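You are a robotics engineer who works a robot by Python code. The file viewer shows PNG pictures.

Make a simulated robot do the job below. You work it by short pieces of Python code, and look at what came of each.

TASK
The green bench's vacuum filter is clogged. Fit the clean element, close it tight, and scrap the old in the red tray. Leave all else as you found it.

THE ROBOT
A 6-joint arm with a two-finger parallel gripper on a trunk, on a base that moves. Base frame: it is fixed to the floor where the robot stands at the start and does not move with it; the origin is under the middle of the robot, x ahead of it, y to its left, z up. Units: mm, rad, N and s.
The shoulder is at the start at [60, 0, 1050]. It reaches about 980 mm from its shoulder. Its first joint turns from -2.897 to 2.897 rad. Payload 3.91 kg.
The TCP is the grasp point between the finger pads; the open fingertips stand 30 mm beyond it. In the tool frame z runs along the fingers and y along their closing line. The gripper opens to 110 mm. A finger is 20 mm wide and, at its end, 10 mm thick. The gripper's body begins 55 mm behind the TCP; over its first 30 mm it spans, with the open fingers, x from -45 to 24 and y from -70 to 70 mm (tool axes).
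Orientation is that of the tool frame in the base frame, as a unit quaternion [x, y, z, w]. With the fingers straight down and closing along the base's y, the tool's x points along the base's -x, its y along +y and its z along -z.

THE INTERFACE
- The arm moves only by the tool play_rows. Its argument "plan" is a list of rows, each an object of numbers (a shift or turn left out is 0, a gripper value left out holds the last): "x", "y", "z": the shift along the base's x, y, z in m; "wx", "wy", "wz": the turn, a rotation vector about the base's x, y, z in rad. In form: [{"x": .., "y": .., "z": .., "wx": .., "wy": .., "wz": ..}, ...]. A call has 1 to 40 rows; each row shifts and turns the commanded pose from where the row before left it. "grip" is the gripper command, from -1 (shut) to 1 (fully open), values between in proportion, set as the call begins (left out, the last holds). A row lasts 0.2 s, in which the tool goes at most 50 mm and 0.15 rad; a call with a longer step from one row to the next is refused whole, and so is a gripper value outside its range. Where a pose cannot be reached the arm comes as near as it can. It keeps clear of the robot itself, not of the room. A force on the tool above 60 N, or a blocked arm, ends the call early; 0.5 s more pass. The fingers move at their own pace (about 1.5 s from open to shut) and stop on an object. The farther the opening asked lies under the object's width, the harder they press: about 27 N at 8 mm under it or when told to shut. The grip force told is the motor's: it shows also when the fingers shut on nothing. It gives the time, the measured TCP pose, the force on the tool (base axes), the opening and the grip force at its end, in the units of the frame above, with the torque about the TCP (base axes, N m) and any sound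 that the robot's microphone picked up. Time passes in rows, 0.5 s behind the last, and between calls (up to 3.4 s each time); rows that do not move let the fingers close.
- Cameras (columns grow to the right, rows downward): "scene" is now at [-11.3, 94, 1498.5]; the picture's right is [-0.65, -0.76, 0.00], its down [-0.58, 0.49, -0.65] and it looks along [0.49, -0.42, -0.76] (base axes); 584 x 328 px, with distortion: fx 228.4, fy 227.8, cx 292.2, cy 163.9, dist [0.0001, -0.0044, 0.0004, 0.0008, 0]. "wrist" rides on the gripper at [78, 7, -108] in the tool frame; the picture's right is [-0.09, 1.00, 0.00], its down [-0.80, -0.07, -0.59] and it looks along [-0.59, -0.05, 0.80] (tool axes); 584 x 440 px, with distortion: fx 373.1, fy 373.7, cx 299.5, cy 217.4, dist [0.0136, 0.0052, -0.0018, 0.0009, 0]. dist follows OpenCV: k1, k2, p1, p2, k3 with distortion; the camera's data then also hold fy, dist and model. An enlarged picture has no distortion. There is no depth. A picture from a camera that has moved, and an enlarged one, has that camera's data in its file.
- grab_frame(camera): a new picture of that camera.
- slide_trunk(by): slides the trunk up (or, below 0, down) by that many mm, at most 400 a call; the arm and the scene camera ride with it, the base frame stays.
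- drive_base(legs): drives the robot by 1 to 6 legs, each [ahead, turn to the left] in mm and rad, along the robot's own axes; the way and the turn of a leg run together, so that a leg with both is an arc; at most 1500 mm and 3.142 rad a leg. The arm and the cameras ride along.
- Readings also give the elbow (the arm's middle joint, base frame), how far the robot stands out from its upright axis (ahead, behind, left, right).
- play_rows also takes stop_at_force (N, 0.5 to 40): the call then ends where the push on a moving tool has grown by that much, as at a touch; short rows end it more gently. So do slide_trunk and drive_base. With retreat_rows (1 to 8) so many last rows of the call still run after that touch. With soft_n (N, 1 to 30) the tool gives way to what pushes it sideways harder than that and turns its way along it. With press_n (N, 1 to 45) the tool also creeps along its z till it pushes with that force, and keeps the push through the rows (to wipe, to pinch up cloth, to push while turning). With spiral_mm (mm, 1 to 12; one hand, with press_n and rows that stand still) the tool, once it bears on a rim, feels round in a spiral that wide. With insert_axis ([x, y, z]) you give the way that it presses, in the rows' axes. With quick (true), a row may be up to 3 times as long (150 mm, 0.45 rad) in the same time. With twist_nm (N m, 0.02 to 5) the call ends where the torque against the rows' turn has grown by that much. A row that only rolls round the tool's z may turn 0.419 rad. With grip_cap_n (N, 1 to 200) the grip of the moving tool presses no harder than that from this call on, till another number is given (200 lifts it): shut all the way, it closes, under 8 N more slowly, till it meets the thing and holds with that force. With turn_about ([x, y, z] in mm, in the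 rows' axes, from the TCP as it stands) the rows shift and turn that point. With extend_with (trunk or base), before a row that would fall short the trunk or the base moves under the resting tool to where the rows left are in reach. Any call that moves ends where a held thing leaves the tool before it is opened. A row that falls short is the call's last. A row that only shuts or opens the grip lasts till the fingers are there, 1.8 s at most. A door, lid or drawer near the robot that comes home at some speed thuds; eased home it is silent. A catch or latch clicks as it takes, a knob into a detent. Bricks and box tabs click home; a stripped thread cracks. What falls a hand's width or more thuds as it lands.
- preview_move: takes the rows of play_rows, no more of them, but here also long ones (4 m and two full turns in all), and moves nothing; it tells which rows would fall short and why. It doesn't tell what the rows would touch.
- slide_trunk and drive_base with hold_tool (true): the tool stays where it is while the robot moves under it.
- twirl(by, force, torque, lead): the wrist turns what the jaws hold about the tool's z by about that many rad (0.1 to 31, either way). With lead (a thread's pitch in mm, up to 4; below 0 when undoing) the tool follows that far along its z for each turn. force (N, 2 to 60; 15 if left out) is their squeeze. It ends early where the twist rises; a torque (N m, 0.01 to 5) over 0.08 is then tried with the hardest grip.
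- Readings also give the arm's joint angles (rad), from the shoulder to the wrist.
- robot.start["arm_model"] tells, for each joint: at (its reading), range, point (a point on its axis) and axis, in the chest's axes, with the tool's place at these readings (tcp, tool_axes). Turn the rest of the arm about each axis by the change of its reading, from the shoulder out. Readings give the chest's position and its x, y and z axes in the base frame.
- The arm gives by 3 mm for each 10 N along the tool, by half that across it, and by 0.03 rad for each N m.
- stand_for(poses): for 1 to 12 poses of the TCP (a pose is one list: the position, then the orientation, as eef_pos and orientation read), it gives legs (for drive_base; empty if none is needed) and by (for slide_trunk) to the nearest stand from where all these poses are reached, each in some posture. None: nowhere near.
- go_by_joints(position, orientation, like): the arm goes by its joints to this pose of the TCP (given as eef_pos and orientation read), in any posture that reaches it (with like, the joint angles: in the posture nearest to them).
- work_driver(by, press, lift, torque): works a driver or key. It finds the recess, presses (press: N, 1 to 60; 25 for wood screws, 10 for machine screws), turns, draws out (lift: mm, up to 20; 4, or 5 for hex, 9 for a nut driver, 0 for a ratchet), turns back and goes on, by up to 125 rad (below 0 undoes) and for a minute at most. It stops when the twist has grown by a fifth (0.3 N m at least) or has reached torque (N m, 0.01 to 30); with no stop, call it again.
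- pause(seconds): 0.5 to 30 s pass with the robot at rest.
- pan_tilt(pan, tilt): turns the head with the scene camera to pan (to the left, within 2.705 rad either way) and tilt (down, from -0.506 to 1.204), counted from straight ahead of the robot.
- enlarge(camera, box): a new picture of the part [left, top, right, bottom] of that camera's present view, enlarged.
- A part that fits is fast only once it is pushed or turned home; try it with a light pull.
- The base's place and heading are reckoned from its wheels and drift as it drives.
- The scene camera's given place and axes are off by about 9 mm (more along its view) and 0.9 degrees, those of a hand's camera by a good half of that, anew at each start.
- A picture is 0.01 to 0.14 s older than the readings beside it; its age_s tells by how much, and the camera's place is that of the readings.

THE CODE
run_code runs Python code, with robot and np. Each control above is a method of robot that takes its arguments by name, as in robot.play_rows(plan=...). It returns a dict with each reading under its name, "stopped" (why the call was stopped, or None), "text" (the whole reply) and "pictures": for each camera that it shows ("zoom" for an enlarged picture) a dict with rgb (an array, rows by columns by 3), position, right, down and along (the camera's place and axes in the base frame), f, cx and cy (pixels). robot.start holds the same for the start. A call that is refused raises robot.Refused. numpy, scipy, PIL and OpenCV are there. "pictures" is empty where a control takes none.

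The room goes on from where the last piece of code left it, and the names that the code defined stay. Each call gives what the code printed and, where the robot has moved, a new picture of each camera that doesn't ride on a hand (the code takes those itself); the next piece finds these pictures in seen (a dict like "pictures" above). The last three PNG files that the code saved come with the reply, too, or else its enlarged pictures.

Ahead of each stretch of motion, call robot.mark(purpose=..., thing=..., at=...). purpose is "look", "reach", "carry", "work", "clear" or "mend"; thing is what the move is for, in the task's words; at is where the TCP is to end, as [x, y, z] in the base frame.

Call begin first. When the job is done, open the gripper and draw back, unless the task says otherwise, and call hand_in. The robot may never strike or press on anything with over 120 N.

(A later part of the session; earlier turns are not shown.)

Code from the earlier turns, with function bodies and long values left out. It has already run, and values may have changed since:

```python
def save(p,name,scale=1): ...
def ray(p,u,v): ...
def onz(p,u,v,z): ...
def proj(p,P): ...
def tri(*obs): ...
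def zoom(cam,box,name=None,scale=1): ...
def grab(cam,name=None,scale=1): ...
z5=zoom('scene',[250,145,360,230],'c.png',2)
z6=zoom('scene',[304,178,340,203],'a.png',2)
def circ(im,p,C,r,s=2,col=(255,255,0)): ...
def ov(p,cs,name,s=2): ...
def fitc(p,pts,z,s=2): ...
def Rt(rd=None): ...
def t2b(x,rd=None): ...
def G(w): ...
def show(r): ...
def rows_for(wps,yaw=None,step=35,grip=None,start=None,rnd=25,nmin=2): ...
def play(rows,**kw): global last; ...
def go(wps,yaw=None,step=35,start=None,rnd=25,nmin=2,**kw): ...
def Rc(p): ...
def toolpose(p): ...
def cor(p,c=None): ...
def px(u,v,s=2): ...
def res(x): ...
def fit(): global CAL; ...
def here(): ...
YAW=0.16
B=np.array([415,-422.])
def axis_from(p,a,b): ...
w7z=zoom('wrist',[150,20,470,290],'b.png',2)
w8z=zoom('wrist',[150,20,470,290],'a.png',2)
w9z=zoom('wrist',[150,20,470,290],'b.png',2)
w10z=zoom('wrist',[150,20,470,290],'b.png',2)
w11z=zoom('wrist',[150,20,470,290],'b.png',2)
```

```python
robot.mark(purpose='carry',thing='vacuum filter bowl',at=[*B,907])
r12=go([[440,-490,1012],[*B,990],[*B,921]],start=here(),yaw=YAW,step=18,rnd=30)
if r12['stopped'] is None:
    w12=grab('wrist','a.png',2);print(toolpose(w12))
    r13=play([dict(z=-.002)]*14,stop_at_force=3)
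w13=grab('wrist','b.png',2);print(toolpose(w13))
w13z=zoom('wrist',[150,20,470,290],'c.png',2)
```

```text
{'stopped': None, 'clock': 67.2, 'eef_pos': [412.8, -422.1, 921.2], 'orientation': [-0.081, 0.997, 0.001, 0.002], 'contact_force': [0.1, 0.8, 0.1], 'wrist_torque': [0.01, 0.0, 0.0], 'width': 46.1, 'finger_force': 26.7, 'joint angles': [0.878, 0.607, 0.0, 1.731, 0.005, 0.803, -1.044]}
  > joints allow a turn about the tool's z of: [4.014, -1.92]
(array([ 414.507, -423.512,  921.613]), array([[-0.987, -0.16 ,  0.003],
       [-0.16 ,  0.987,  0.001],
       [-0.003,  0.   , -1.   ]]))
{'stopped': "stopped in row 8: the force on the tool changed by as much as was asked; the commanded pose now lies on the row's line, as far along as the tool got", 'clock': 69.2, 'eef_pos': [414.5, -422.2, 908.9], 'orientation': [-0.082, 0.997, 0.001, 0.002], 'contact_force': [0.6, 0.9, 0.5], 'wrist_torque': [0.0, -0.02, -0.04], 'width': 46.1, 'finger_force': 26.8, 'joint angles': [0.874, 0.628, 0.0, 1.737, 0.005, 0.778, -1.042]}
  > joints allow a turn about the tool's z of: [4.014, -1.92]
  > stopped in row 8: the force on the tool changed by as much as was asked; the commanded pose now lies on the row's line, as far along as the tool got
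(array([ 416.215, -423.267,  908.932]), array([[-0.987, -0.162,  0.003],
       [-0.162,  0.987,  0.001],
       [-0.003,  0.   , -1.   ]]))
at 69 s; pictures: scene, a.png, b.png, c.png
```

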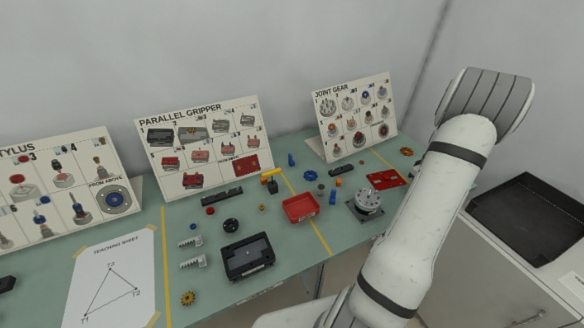

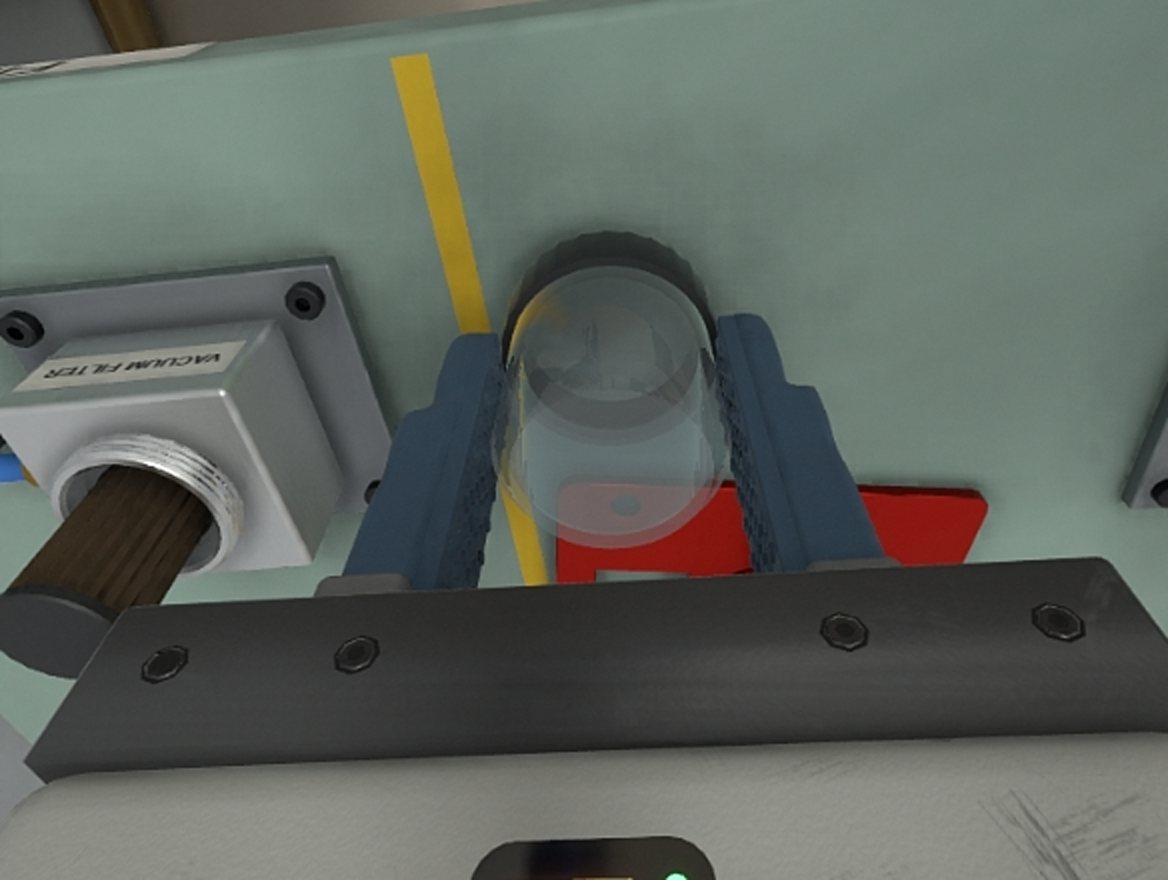

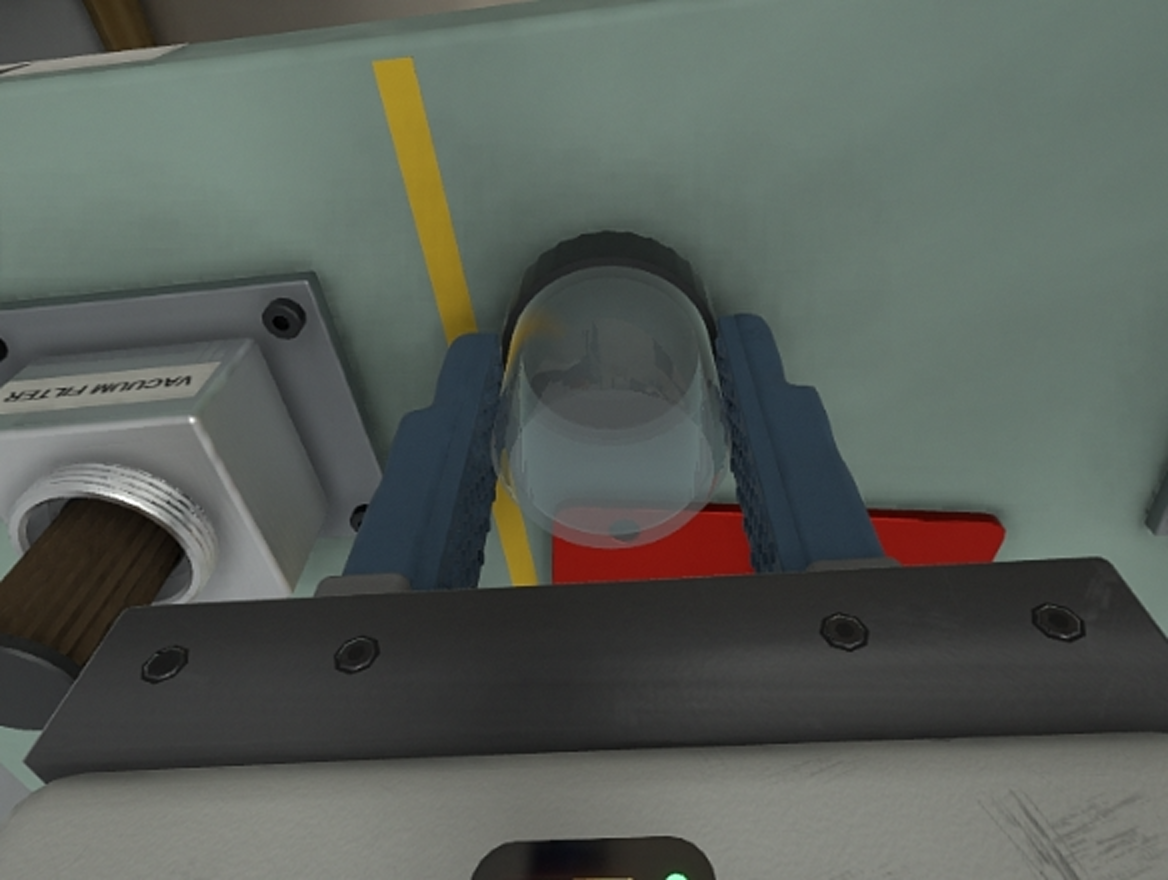

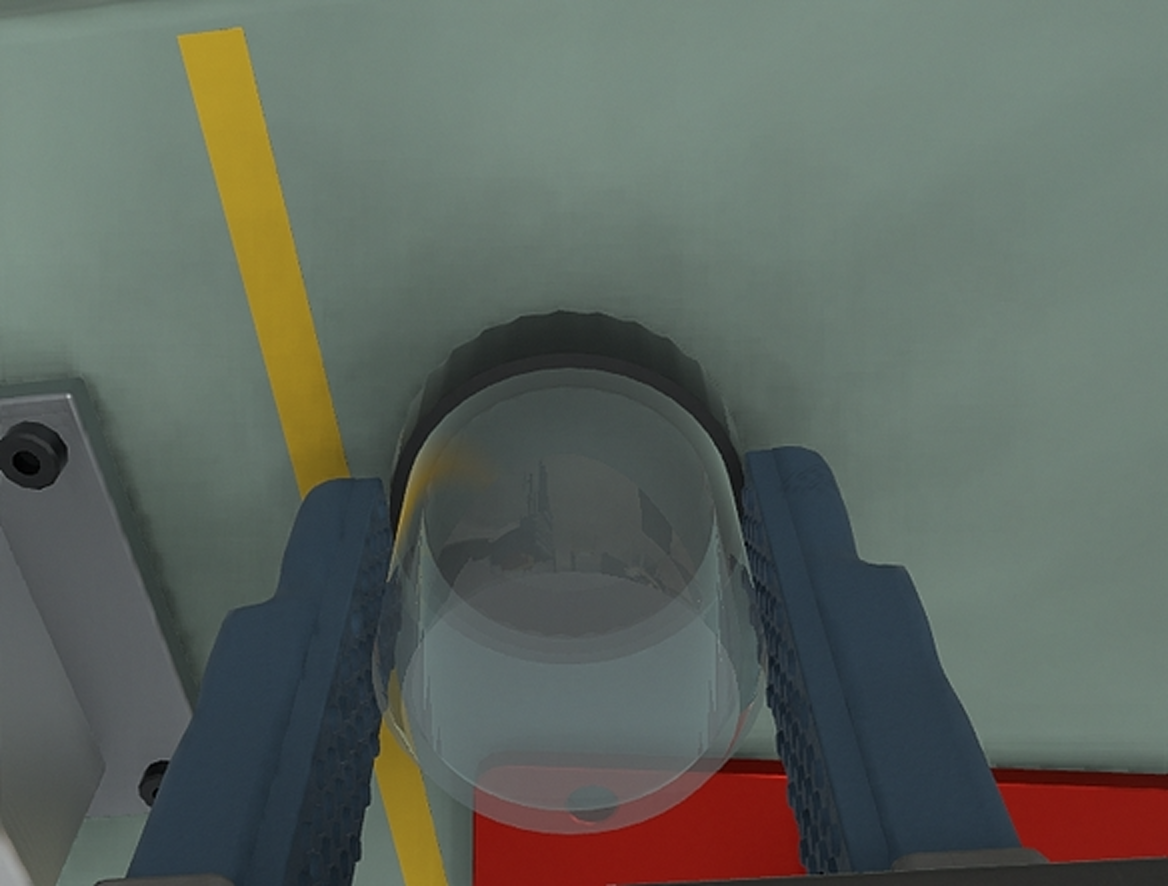

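```python
BP=toolpose(w13)[0]
robot.mark(purpose='clear',thing='vacuum filter bowl',at=[BP[0],BP[1],990])
play([{}],grip=G(62))
robot.mark(purpose='reach',thing='old element',at=[456.2,-528,948])
h=here()
r14=go([[h[0],h[1],995],[456.2,-528,998],[456.2,-528,948]],start=h,step=20,rnd=22)
w14=grab('wrist','a.png',2);print(toolpose(w14))
w14z=zoom('wrist',[150,20,470,290],'b.png',2)
```

```text
{'stopped': None, 'clock': 70.0, 'eef_pos': [414.6, -422.2, 908.6], 'orientation': [-0.082, 0.997, 0.001, 0.001], 'contact_force': [-0.4, -0.6, 0.3], 'wrist_torque': [-0.02, 0.0, 0.01], 'width': 62.1, 'finger_force': 0.2, 'joint angles': [0.874, 0.628, 0.0, 1.737, 0.005, 0.778, -1.042]}
  > mean force: [0.06, -0.11, 0.41]
  > joints allow a turn about the tool's z of: [4.014, -1.92]
{'stopped': None, 'clock': 73.2, 'eef_pos': [457.1, -526.3, 950.4], 'orientation': [-0.082, 0.997, 0.001, 0.001], 'contact_force': [0.2, 0.8, 0.5], 'wrist_torque': [-0.03, 0.01, 0.0], 'width': 62.1, 'finger_force': 0.0, 'joint angles': [0.927, 0.81, 0.0, 1.257, 0.003, 1.075, -1.093]}
  > joints allow a turn about the tool's z of: [4.014, -1.92]
(array([ 457.05 , -526.851,  949.407]), array([[-0.987, -0.161,  0.001],
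       [-0.161,  0.987,  0.001],
       [-0.001,  0.001, -1.   ]]))
at 73 s; pictures: scene, a.png, b.png
```

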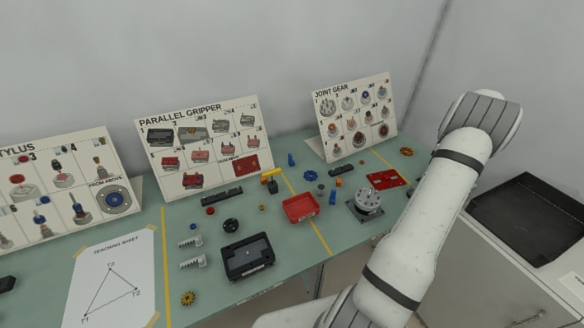

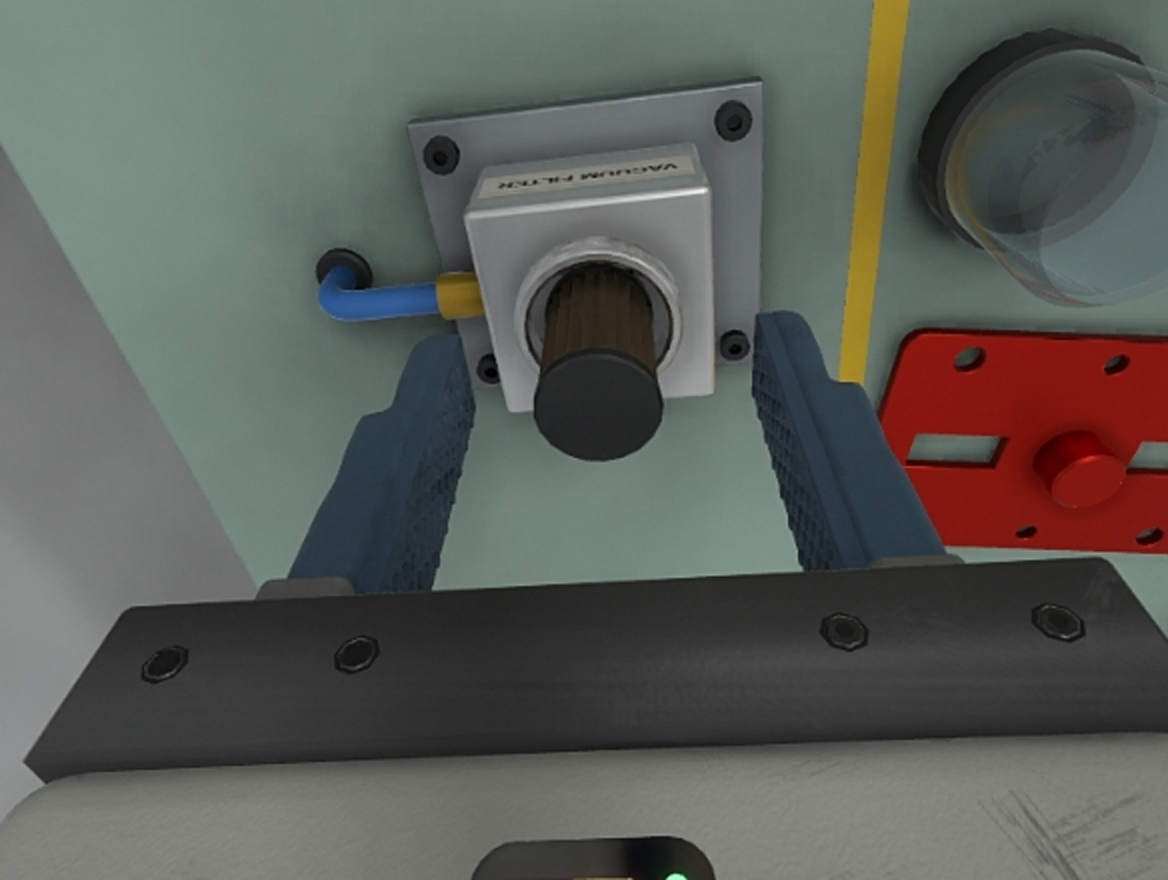

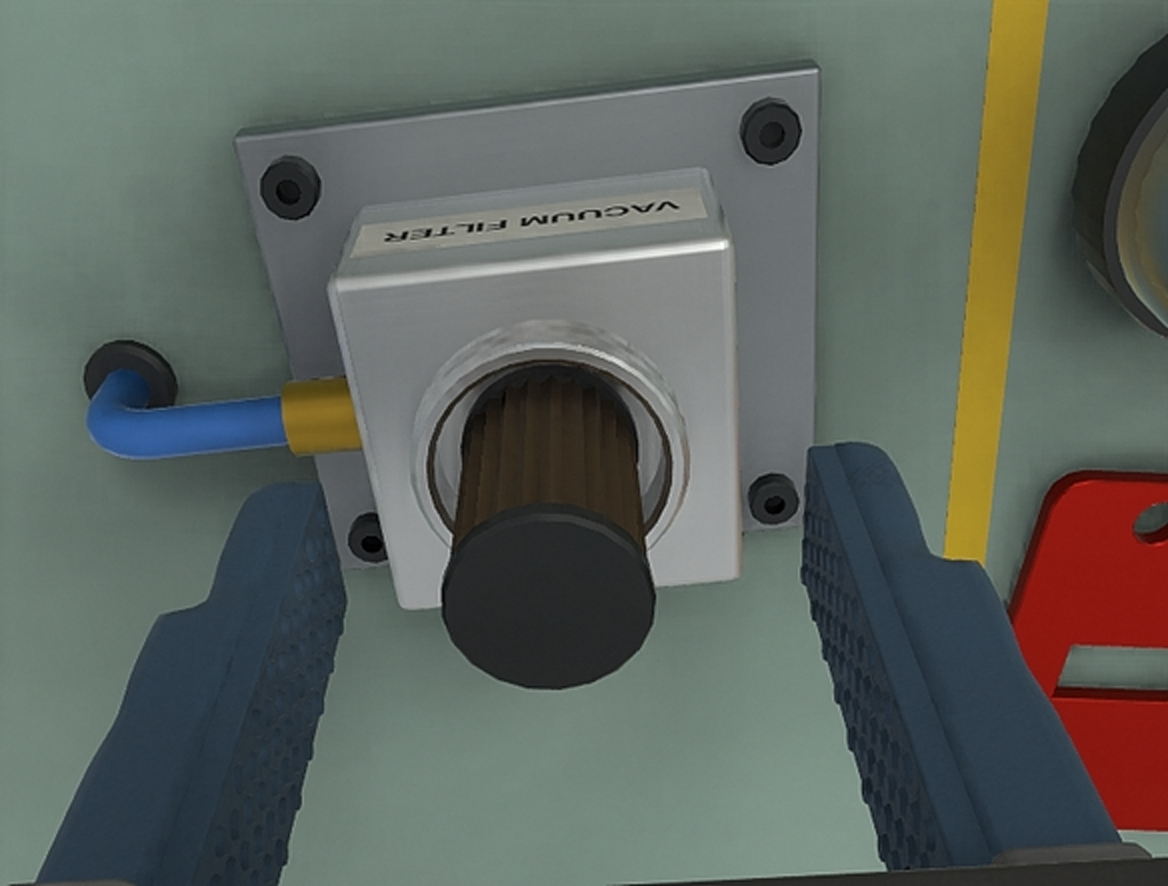

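```python
def intool(p):
    q=cor(p);t,Rr=toolpose(p)
    q['position']=Rr.T@(q['position']-t)
    for k in('right','down','along'): q[k]=Rr.T@q[k]
    return q
pts=[(442,603),(470,545),(548,513),(620,538),(655,598),(625,662),(550,689),(475,667)]
for z in (5,7,9,11): print(z,fitc(intool(w14z),pts,z))
print(axis_from(w14z,(772,134),(288,192)))
c=cor(w14z)
for z in (938,941,944): print(z,fitc(c,pts,z))
for z in (904,908,912): print('neck',z,fitc(c,[(427,460),(465,385),(548,358),(630,383),(672,452),(655,520),(440,515)],z))
for z in (896,899,902): print('neckbase',z,fitc(c,[(420,400),(470,343),(548,320),(630,343),(678,400)],z))
P4=[onz(c,*px(u,v),865.5) for u,v in [(772,134),(288,192),(371,544),(774,503)]];print(np.mean(P4,0),P4)
```

```text
5 (array([ 4.754, -2.057]), np.float64(12.11), np.float64(0.13))
7 (array([ 3.397, -2.184]), np.float64(12.32), np.float64(0.14))
9 (array([ 2.039, -2.311]), np.float64(12.53), np.float64(0.14))
11 (array([ 0.681, -2.438]), np.float64(12.74), np.float64(0.14))
[ 455.99 -529.24]
938 (array([ 457.061, -529.336]), np.float64(12.78), np.float64(0.14))
941 (array([ 455.015, -529.478]), np.float64(12.47), np.float64(0.14))
944 (array([ 452.968, -529.621]), np.float64(12.16), np.float64(0.13))
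neck 904 (array([ 457.077, -529.391]), np.float64(17.49), np.float64(0.13))
neck 908 (array([ 454.94 , -529.538]), np.float64(17.04), np.float64(0.12))
neck 912 (array([ 452.803, -529.686]), np.float64(16.6), np.float64(0.12))
neckbase 896 (array([ 458.127, -529.338]), np.float64(20.49), np.float64(0.05))
neckbase 899 (array([ 456.583, -529.445]), np.float64(20.12), np.float64(0.05))
neckbase 902 (array([ 455.039, -529.551]), np.float64(19.74), np.float64(0.05))
[ 456.542 -529.489  865.5  ] [array([ 417.917, -499.107,  865.5  ]), array([ 432.42 , -572.155,  865.5  ]), array([ 495.284, -559.722,  865.5  ]), array([ 480.546, -486.973,  865.5  ])]
at 73 s; pictures: none, as the robot has not moved
```

```python
robot.mark(purpose='reach',thing='old element',at=[455.8,-529.3,946])
r15=play([dict(x=-.0006,y=-.0012,z=-.0015)]*2+[{}]*4,grip=-1,grip_cap_n=15)
w15z=zoom('wrist',[150,20,470,290],'a.png',2);print(toolpose(w15z))
robot.mark(purpose='work',thing='old element',at=[455.8,-529.3,985])
r16=play([dict(z=.0015),dict(z=.003),dict(z=.003),dict(z=.004)]+[dict(z=.005)]*6,stop_at_force=20)
w16z=zoom('wrist',[150,20,470,290],'b.png',2);print(toolpose(w16z))
```

```text
{'stopped': None, 'clock': 74.9, 'eef_pos': [454.6, -529.8, 945.5], 'orientation': [-0.082, 0.997, 0.002, 0.001], 'contact_force': [0.3, 3.6, -0.8], 'wrist_torque': [0.1, 0.02, 0.03], 'width': 27.9, 'finger_force': 0.9, 'joint angles': [0.932, 0.82, 0.0, 1.248, 0.003, 1.075, -1.098]}
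  > mean force: [-0.11, -0.01, 0.03]
  > joints allow a turn about the tool's z of: [4.014, -1.92]
(array([ 455.842, -528.148,  946.14 ]), array([[-0.987, -0.162,  0.   ],
       [-0.162,  0.987,  0.002],
       [-0.001,  0.002, -1.   ]]))
{'stopped': None, 'clock': 77.4, 'eef_pos': [453.7, -529.9, 986.7], 'orientation': [-0.082, 0.997, 0.0, 0.003], 'contact_force': [-0.5, -0.3, -0.3], 'wrist_torque': [-0.02, 0.01, -0.04], 'width': 25.0, 'finger_force': 13.7, 'joint angles': [0.932, 0.771, 0.0, 1.223, 0.005, 1.143, -1.098]}
  > joints allow a turn about the tool's z of: [4.014, -1.92]
  > heard: pop
(array([ 454.057, -528.981,  987.807]), array([[-0.987, -0.163,  0.005],
       [-0.163,  0.987,  0.   ],
       [-0.005, -0.001, -1.   ]]))
at 77 s; pictures: scene, a.png, b.png
```

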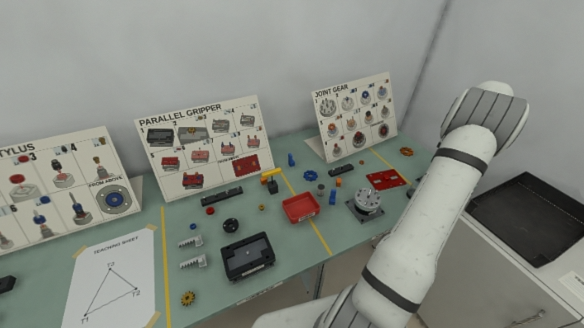

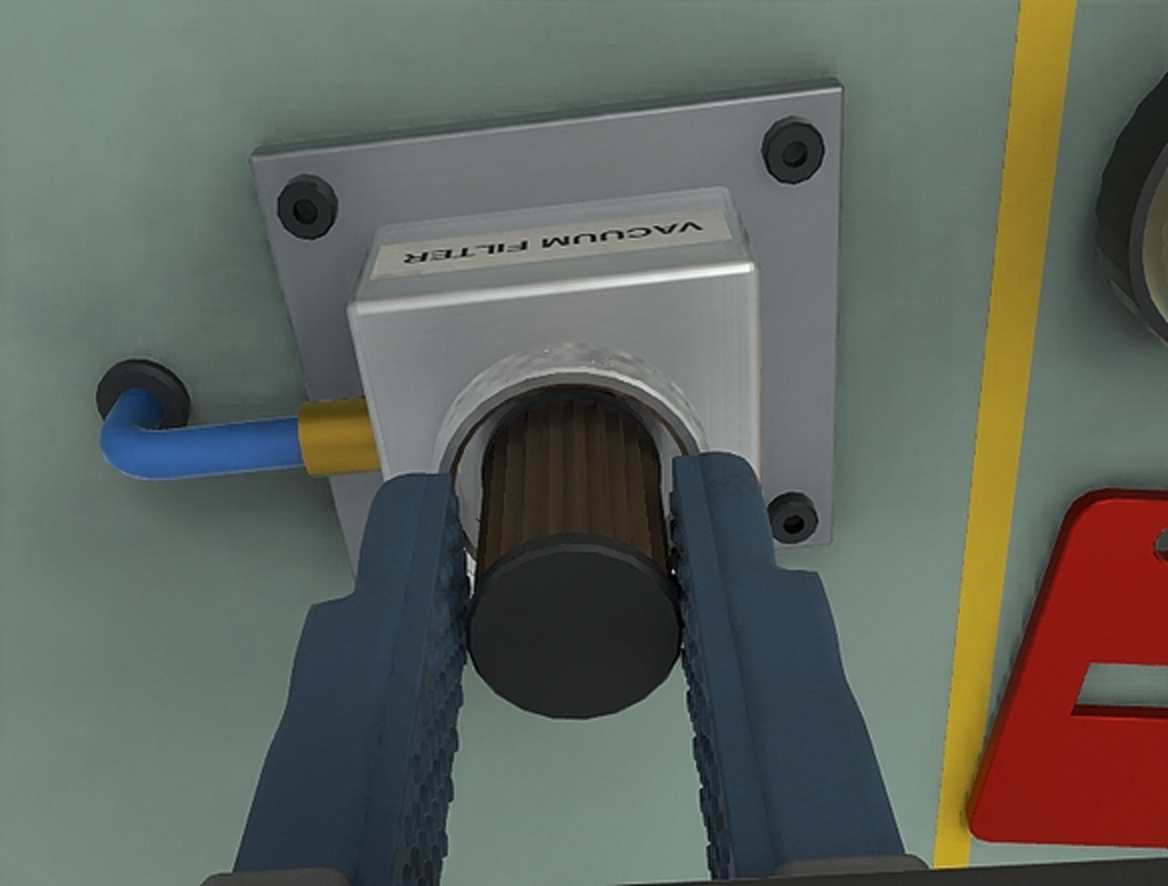

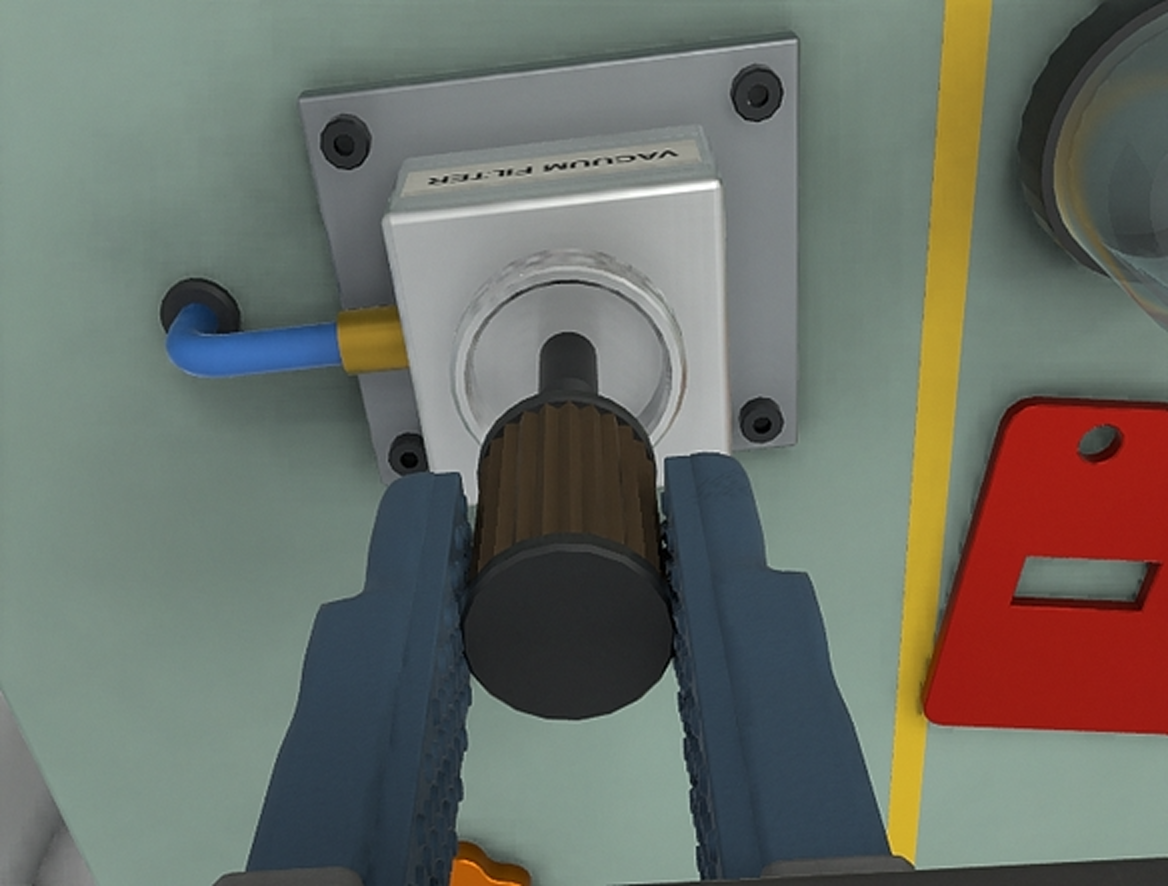

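```python
O=np.array([408,-340.])
robot.mark(purpose='carry',thing='old element',at=[*O,905])
r17=go([[430,-430,992],[*O,980],[*O,916]],start=here(),step=22,rnd=30)
if r17['stopped'] is None:
    r18=play([dict(z=-.002)]*11,stop_at_force=3)
w18=grab('wrist','b.png',2);print(toolpose(w18))
z18=zoom('scene',[270,150,440,245],'a.png',2)
```

```text
{'stopped': None, 'clock': 80.7, 'eef_pos': [406.0, -342.2, 915.5], 'orientation': [-0.082, 0.997, 0.001, 0.003], 'contact_force': [0.8, 0.2, 0.1], 'wrist_torque': [-0.02, 0.0, -0.01], 'width': 25.0, 'finger_force': 13.1, 'joint angles': [0.782, 0.496, 0.0, 1.962, 0.005, 0.679, -0.949]}
  > joints allow a turn about the tool's z of: [3.84, -1.92]
{'stopped': "stopped in row 7: the force on the tool changed by as much as was asked; the commanded pose now lies on the row's line, as far along as the tool got", 'clock': 82.5, 'eef_pos': [407.1, -341.6, 906.0], 'orientation': [-0.082, 0.997, 0.0, 0.003], 'contact_force': [0.6, 0.3, 1.5], 'wrist_torque': [-0.03, 0.01, 0.02], 'width': 25.0, 'finger_force': 13.8, 'joint angles': [0.778, 0.511, 0.0, 1.972, 0.005, 0.654, -0.948]}
  > joints allow a turn about the tool's z of: [3.84, -1.92]
  > stopped in row 7: the force on the tool changed by as much as was asked; the commanded pose now lies on the row's line, as far along as the tool got
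(array([ 406.837, -340.182,  905.302]), array([[-0.987, -0.163,  0.008],
       [-0.163,  0.987, -0.002],
       [-0.007, -0.003, -1.   ]]))
at 83 s; pictures: scene, b.png, a.png
```

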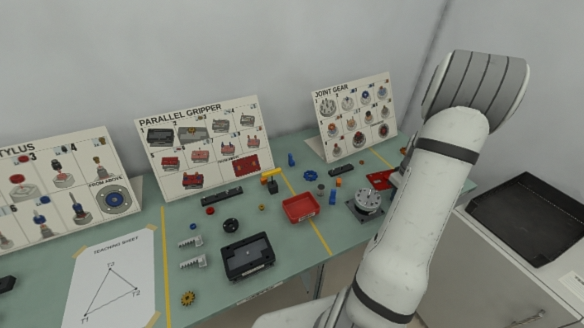

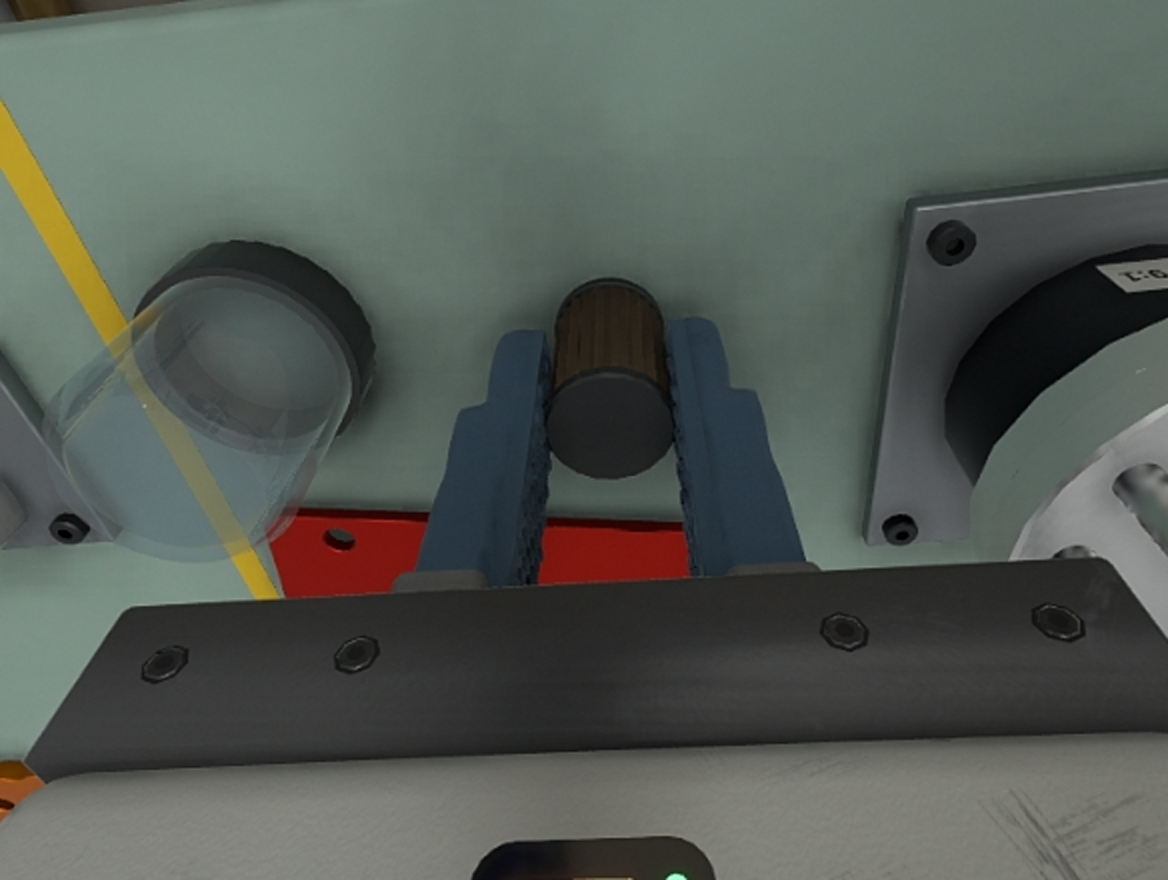

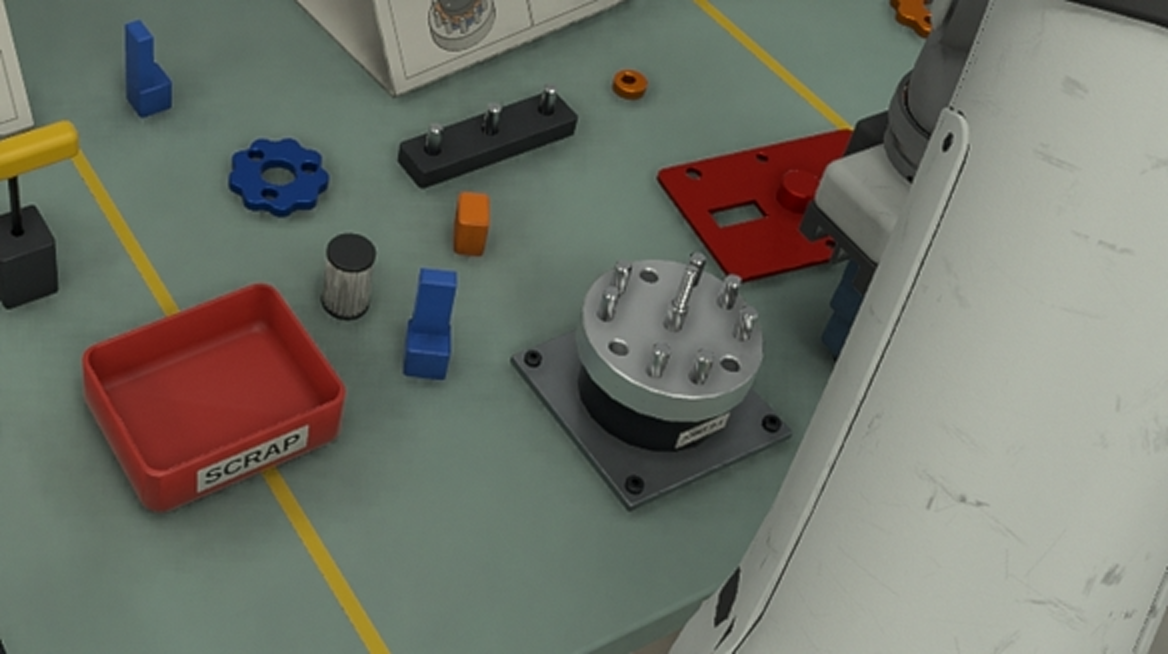

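```python
OP=toolpose(w18)[0]
d=onz(cor(w18),*px(954,245),865.5)-onz(z18,*px(772,421),865.5);print(d)
print(fitc(z6,[(449,410),(470,457),(540,483),(600,465),(632,415)],859)[0]+d[:2],fitc(z6,[(469,220),(500,168),(560,153),(630,180),(655,225),(565,290),(495,268)],900)[0]+d[:2])
C=(onz(z18,*px(772,421),865.5)+onz(z18,*px(533,356),865.5))/2;print(C)
for h in range(900,980,10): print(h,proj(z18,[C[0],C[1],h])*2)
print('tray',[onz(z5,u/2,v/2,890)+d for u,v in [(408,433),(612,352),(703,478),(483,570)]])
print('blue',[onz(z5,u/2,v/2,858)+d for u,v in [(768,458),(813,461)]],[onz(z5,u/2,v/2,905)+d for u,v in [(785,338),(826,341)]])
print('T',[onz(z5,u/2,v/2,950)+d for u,v in [(255,225),(398,180)]])
```

```text
[-0.819  8.21   0.   ]
[505.8   -94.754] [504.896 -94.132]
[ 411.683 -230.081  865.5  ]
900 [665.191 344.425]
910 [669.825 331.488]
920 [674.544 318.315]
930 [679.349 304.899]
940 [684.244 291.234]
950 [689.231 277.313]
960 [694.312 263.128]
970 [699.491 248.671]
tray [array([482.479,  52.017, 890.   ]), array([504.776, -48.577, 890.   ]), array([427.9  , -65.624, 890.   ]), array([406.508,  37.15 , 890.   ])]
blue [array([ 452.672, -108.482,  858.   ]), array([ 446.066, -127.749,  858.   ])] [array([ 481.549, -122.169,  905.   ]), array([ 475.361, -139.415,  905.   ])]
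T [array([566.16 , 101.475, 950.   ]), array([578.651,  33.802, 950.   ])]
at 83 s; pictures: none, as the robot has not moved
```

```python
robot.mark(purpose='clear',thing='old element',at=[OP[0],OP[1],960])
play([{}],grip=G(44))
robot.mark(purpose='reach',thing='clean element',at=[505,-95,905])
h=here()
r19=go([[h[0],h[1],975],[480,-260,1015],[505,-95,1000],[505,-95,950]],start=h,yaw=YAW,step=28,rnd=30)
w19=grab('wrist','a.png',2);print(toolpose(w19))
w19z=zoom('wrist',[200,60,420,230],'b.png',2)
```

```text
{'stopped': None, 'clock': 83.3, 'eef_pos': [407.2, -341.6, 905.7], 'orientation': [-0.082, 0.997, 0.0, 0.003], 'contact_force': [0.9, -0.9, 0.0], 'wrist_torque': [0.0, 0.0, -0.02], 'width': 44.3, 'finger_force': 0.0, 'joint angles': [0.778, 0.511, 0.0, 1.972, 0.005, 0.654, -0.946]}
  > mean force: [-0.13, -0.01, 0.02]
  > joints allow a turn about the tool's z of: [3.84, -1.92]
{'stopped': None, 'clock': 86.9, 'eef_pos': [504.6, -96.7, 951.2], 'orientation': [-0.078, 0.997, -0.001, -0.003], 'contact_force': [0.3, -0.2, 0.7], 'wrist_torque': [0.02, 0.02, 0.0], 'width': 44.3, 'finger_force': 0.0, 'joint angles': [0.211, 0.379, 0.0, 2.039, -0.005, 0.728, -0.363]}
  > joints allow a turn about the tool's z of: [3.316, -2.618]
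(array([506.617, -95.513, 949.771]), array([[-0.988, -0.152, -0.004],
       [-0.152,  0.988, -0.003],
       [ 0.004, -0.002, -1.   ]]))
at 87 s; pictures: scene, a.png, b.png
```

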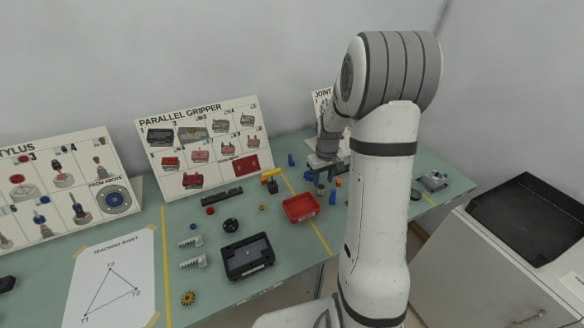

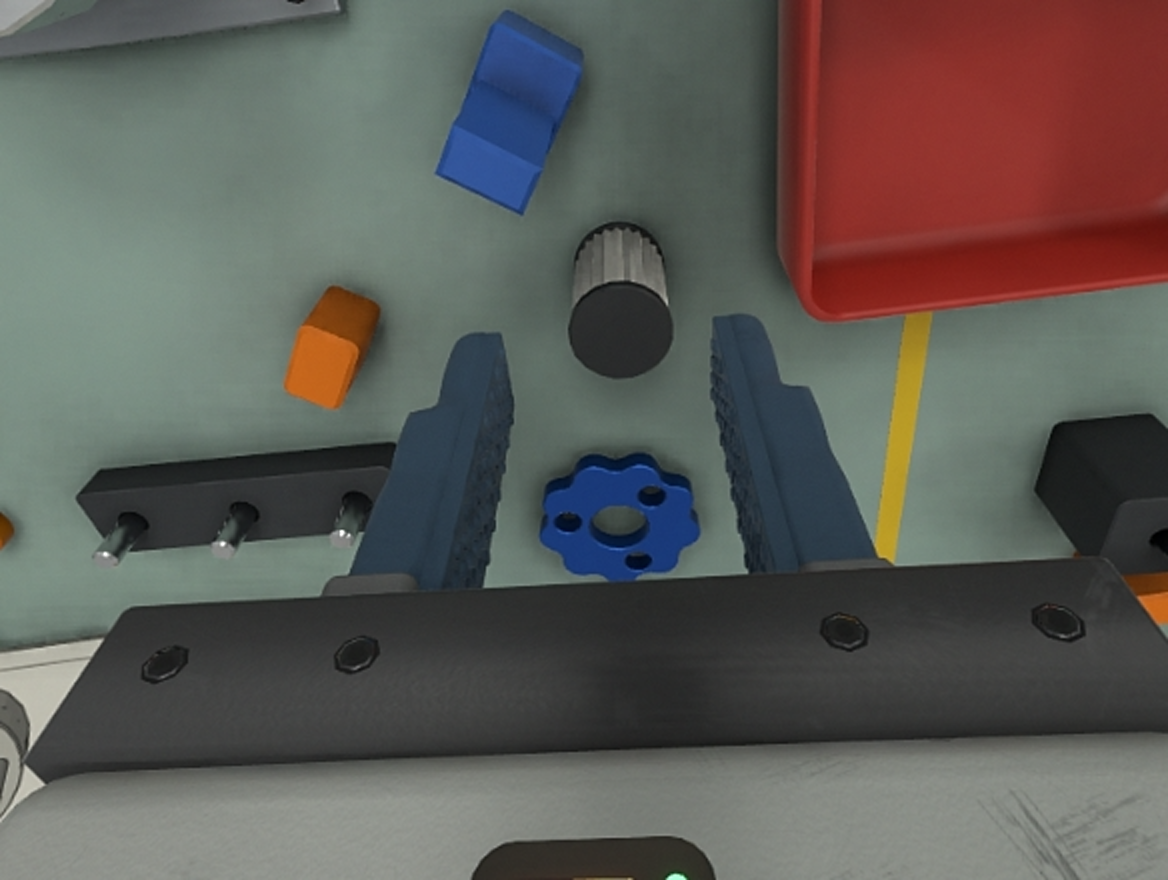

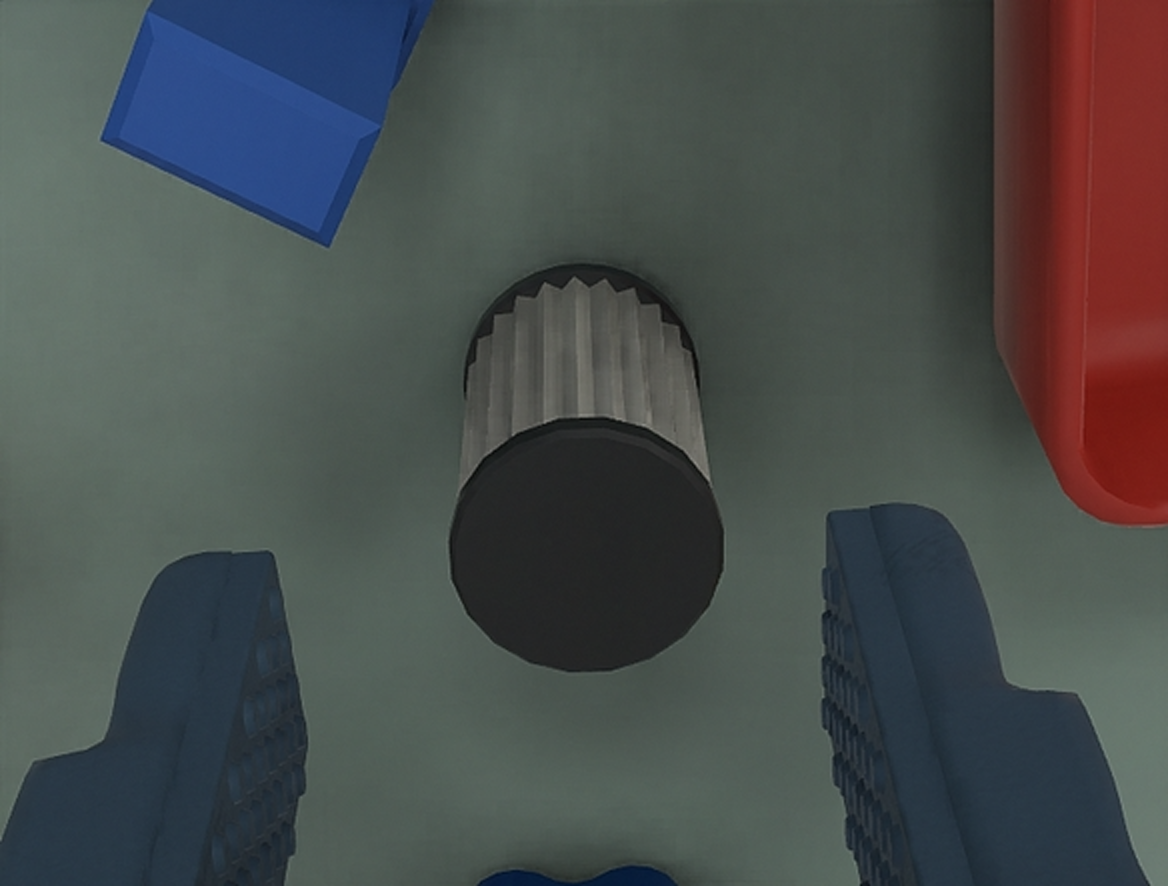

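```python
c=cor(w19z);pts=[(449,545),(485,468),(585,428),(680,458),(724,540),(690,632),(588,672),(487,635)]
for z in (897,900,903): print(z,fitc(c,pts,z))
print(fitc(c,[(464,385),(480,320),(525,277),(583,263),(645,280),(688,328),(700,380)],858.5))
T=intool(w19)
print('tray',onz(T,*px(800,290),60),'blue',onz(T,*px(523,213),45),onz(T,*px(436,174),45))
p16=[(464,630),(492,574),(570,543),(642,566),(675,625),(648,690),(573,719),(498,695)]
for z in (3,5,7): print(z,fitc(intool(w16z),p16,z))
```

```text
897 (array([511.073, -92.326]), np.float64(13.03), np.float64(0.06))
900 (array([509.475, -92.515]), np.float64(12.79), np.float64(0.06))
903 (array([507.877, -92.704]), np.float64(12.55), np.float64(0.06))
(array([509.826, -92.433]), np.float64(12.98), np.float64(0.06))
tray [-0.374 47.403 60.   ] blue [ 29.577 -16.328  45.   ] [ 39.056 -33.092  45.   ]
3 (array([1.891, 0.24 ]), np.float64(12.17), np.float64(0.12))
5 (array([0.459, 0.15 ]), np.float64(12.39), np.float64(0.12))
7 (array([-0.972,  0.061]), np.float64(12.6), np.float64(0.13))
at 87 s; pictures: none, as the robot has not moved
```

```python
robot.mark(purpose='reach',thing='clean element',at=[509,-92.5,905])
r20=go([[509,-92.5,930],[509,-92.5,905]],start=here(),step=10,rnd=10)
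w20z=zoom('wrist',[150,20,470,290],'b.png',2);print(toolpose(w20z))
```

```text
{'stopped': None, 'clock': 88.7, 'eef_pos': [506.3, -92.7, 905.7], 'orientation': [-0.078, 0.997, -0.001, -0.003], 'contact_force': [0.5, 0.3, -0.5], 'wrist_torque': [0.02, 0.0, 0.03], 'width': 44.3, 'finger_force': 0.0, 'joint angles': [0.204, 0.464, 0.0, 2.061, -0.005, 0.62, -0.354]}
  > joints allow a turn about the tool's z of: [3.316, -2.618]
(array([508.275, -92.45 , 904.944]), array([[-0.988, -0.153, -0.004],
       [-0.153,  0.988, -0.002],
       [ 0.005, -0.002, -1.   ]]))
at 89 s; pictures: scene, b.png
```

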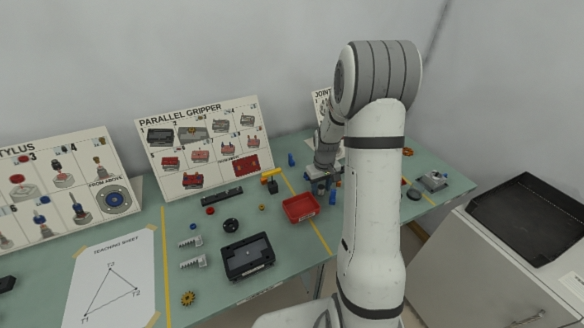

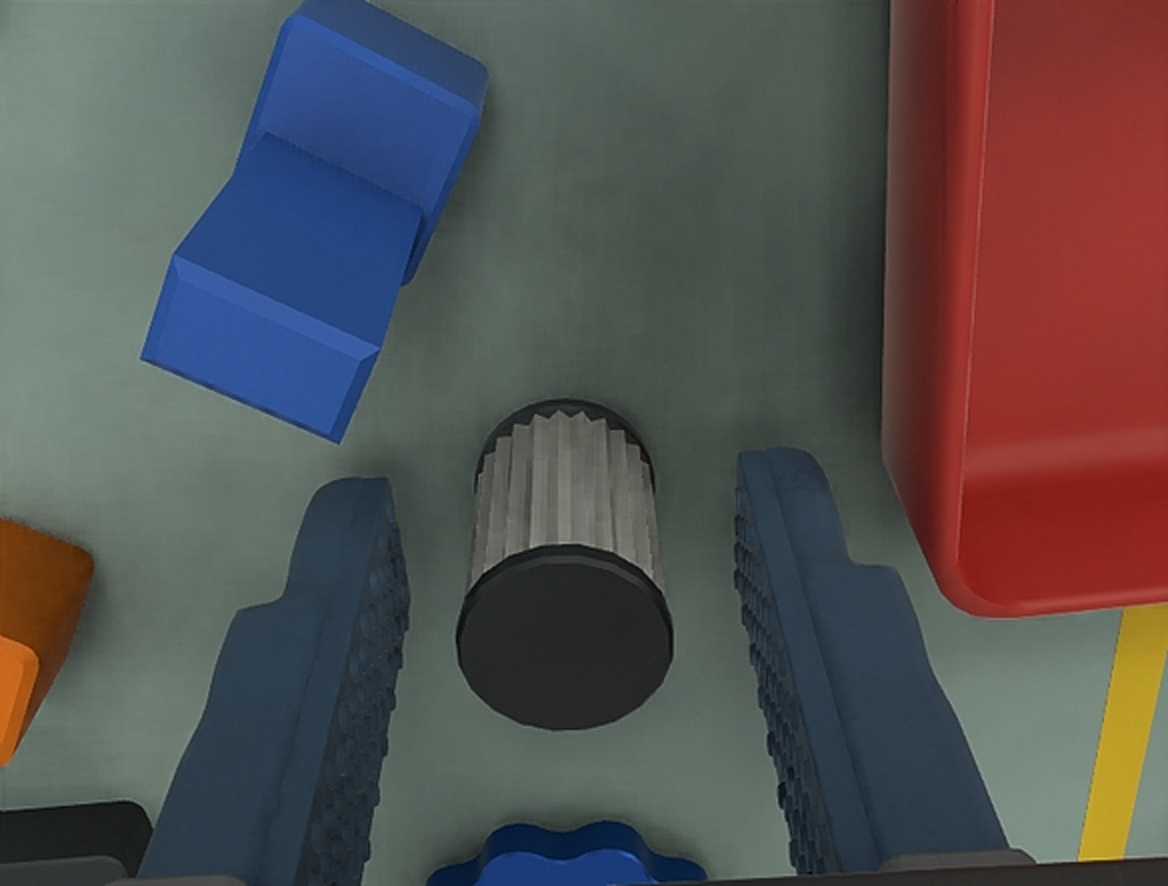

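```python
robot.mark(purpose='reach',thing='clean element',at=[509.5,-92.7,905])
r21=play([dict(x=.0012,y=-.0003)]+[{}]*5,grip=-1,grip_cap_n=18)
w21z=zoom('wrist',[150,20,470,290],'b.png',2);print(toolpose(w21z))
z21=zoom('scene',[395,155,460,205],'a.png',2)
```

```text
{'stopped': None, 'clock': 90.2, 'eef_pos': [509.8, -93.3, 905.6], 'orientation': [-0.078, 0.997, -0.001, -0.003], 'contact_force': [0.1, -0.3, 0.8], 'wrist_torque': [0.0, 0.0, 0.0], 'width': 25.0, 'finger_force': 15.7, 'joint angles': [0.204, 0.469, 0.0, 2.054, -0.005, 0.623, -0.354]}
  > mean force: [0.11, 0.04, -0.02]
  > joints allow a turn about the tool's z of: [3.316, -2.618]
(array([510.806, -93.583, 905.193]), array([[-0.988, -0.154, -0.005],
       [-0.154,  0.988, -0.004],
       [ 0.006, -0.003, -1.   ]]))
at 90 s; pictures: scene, b.png, a.png
```

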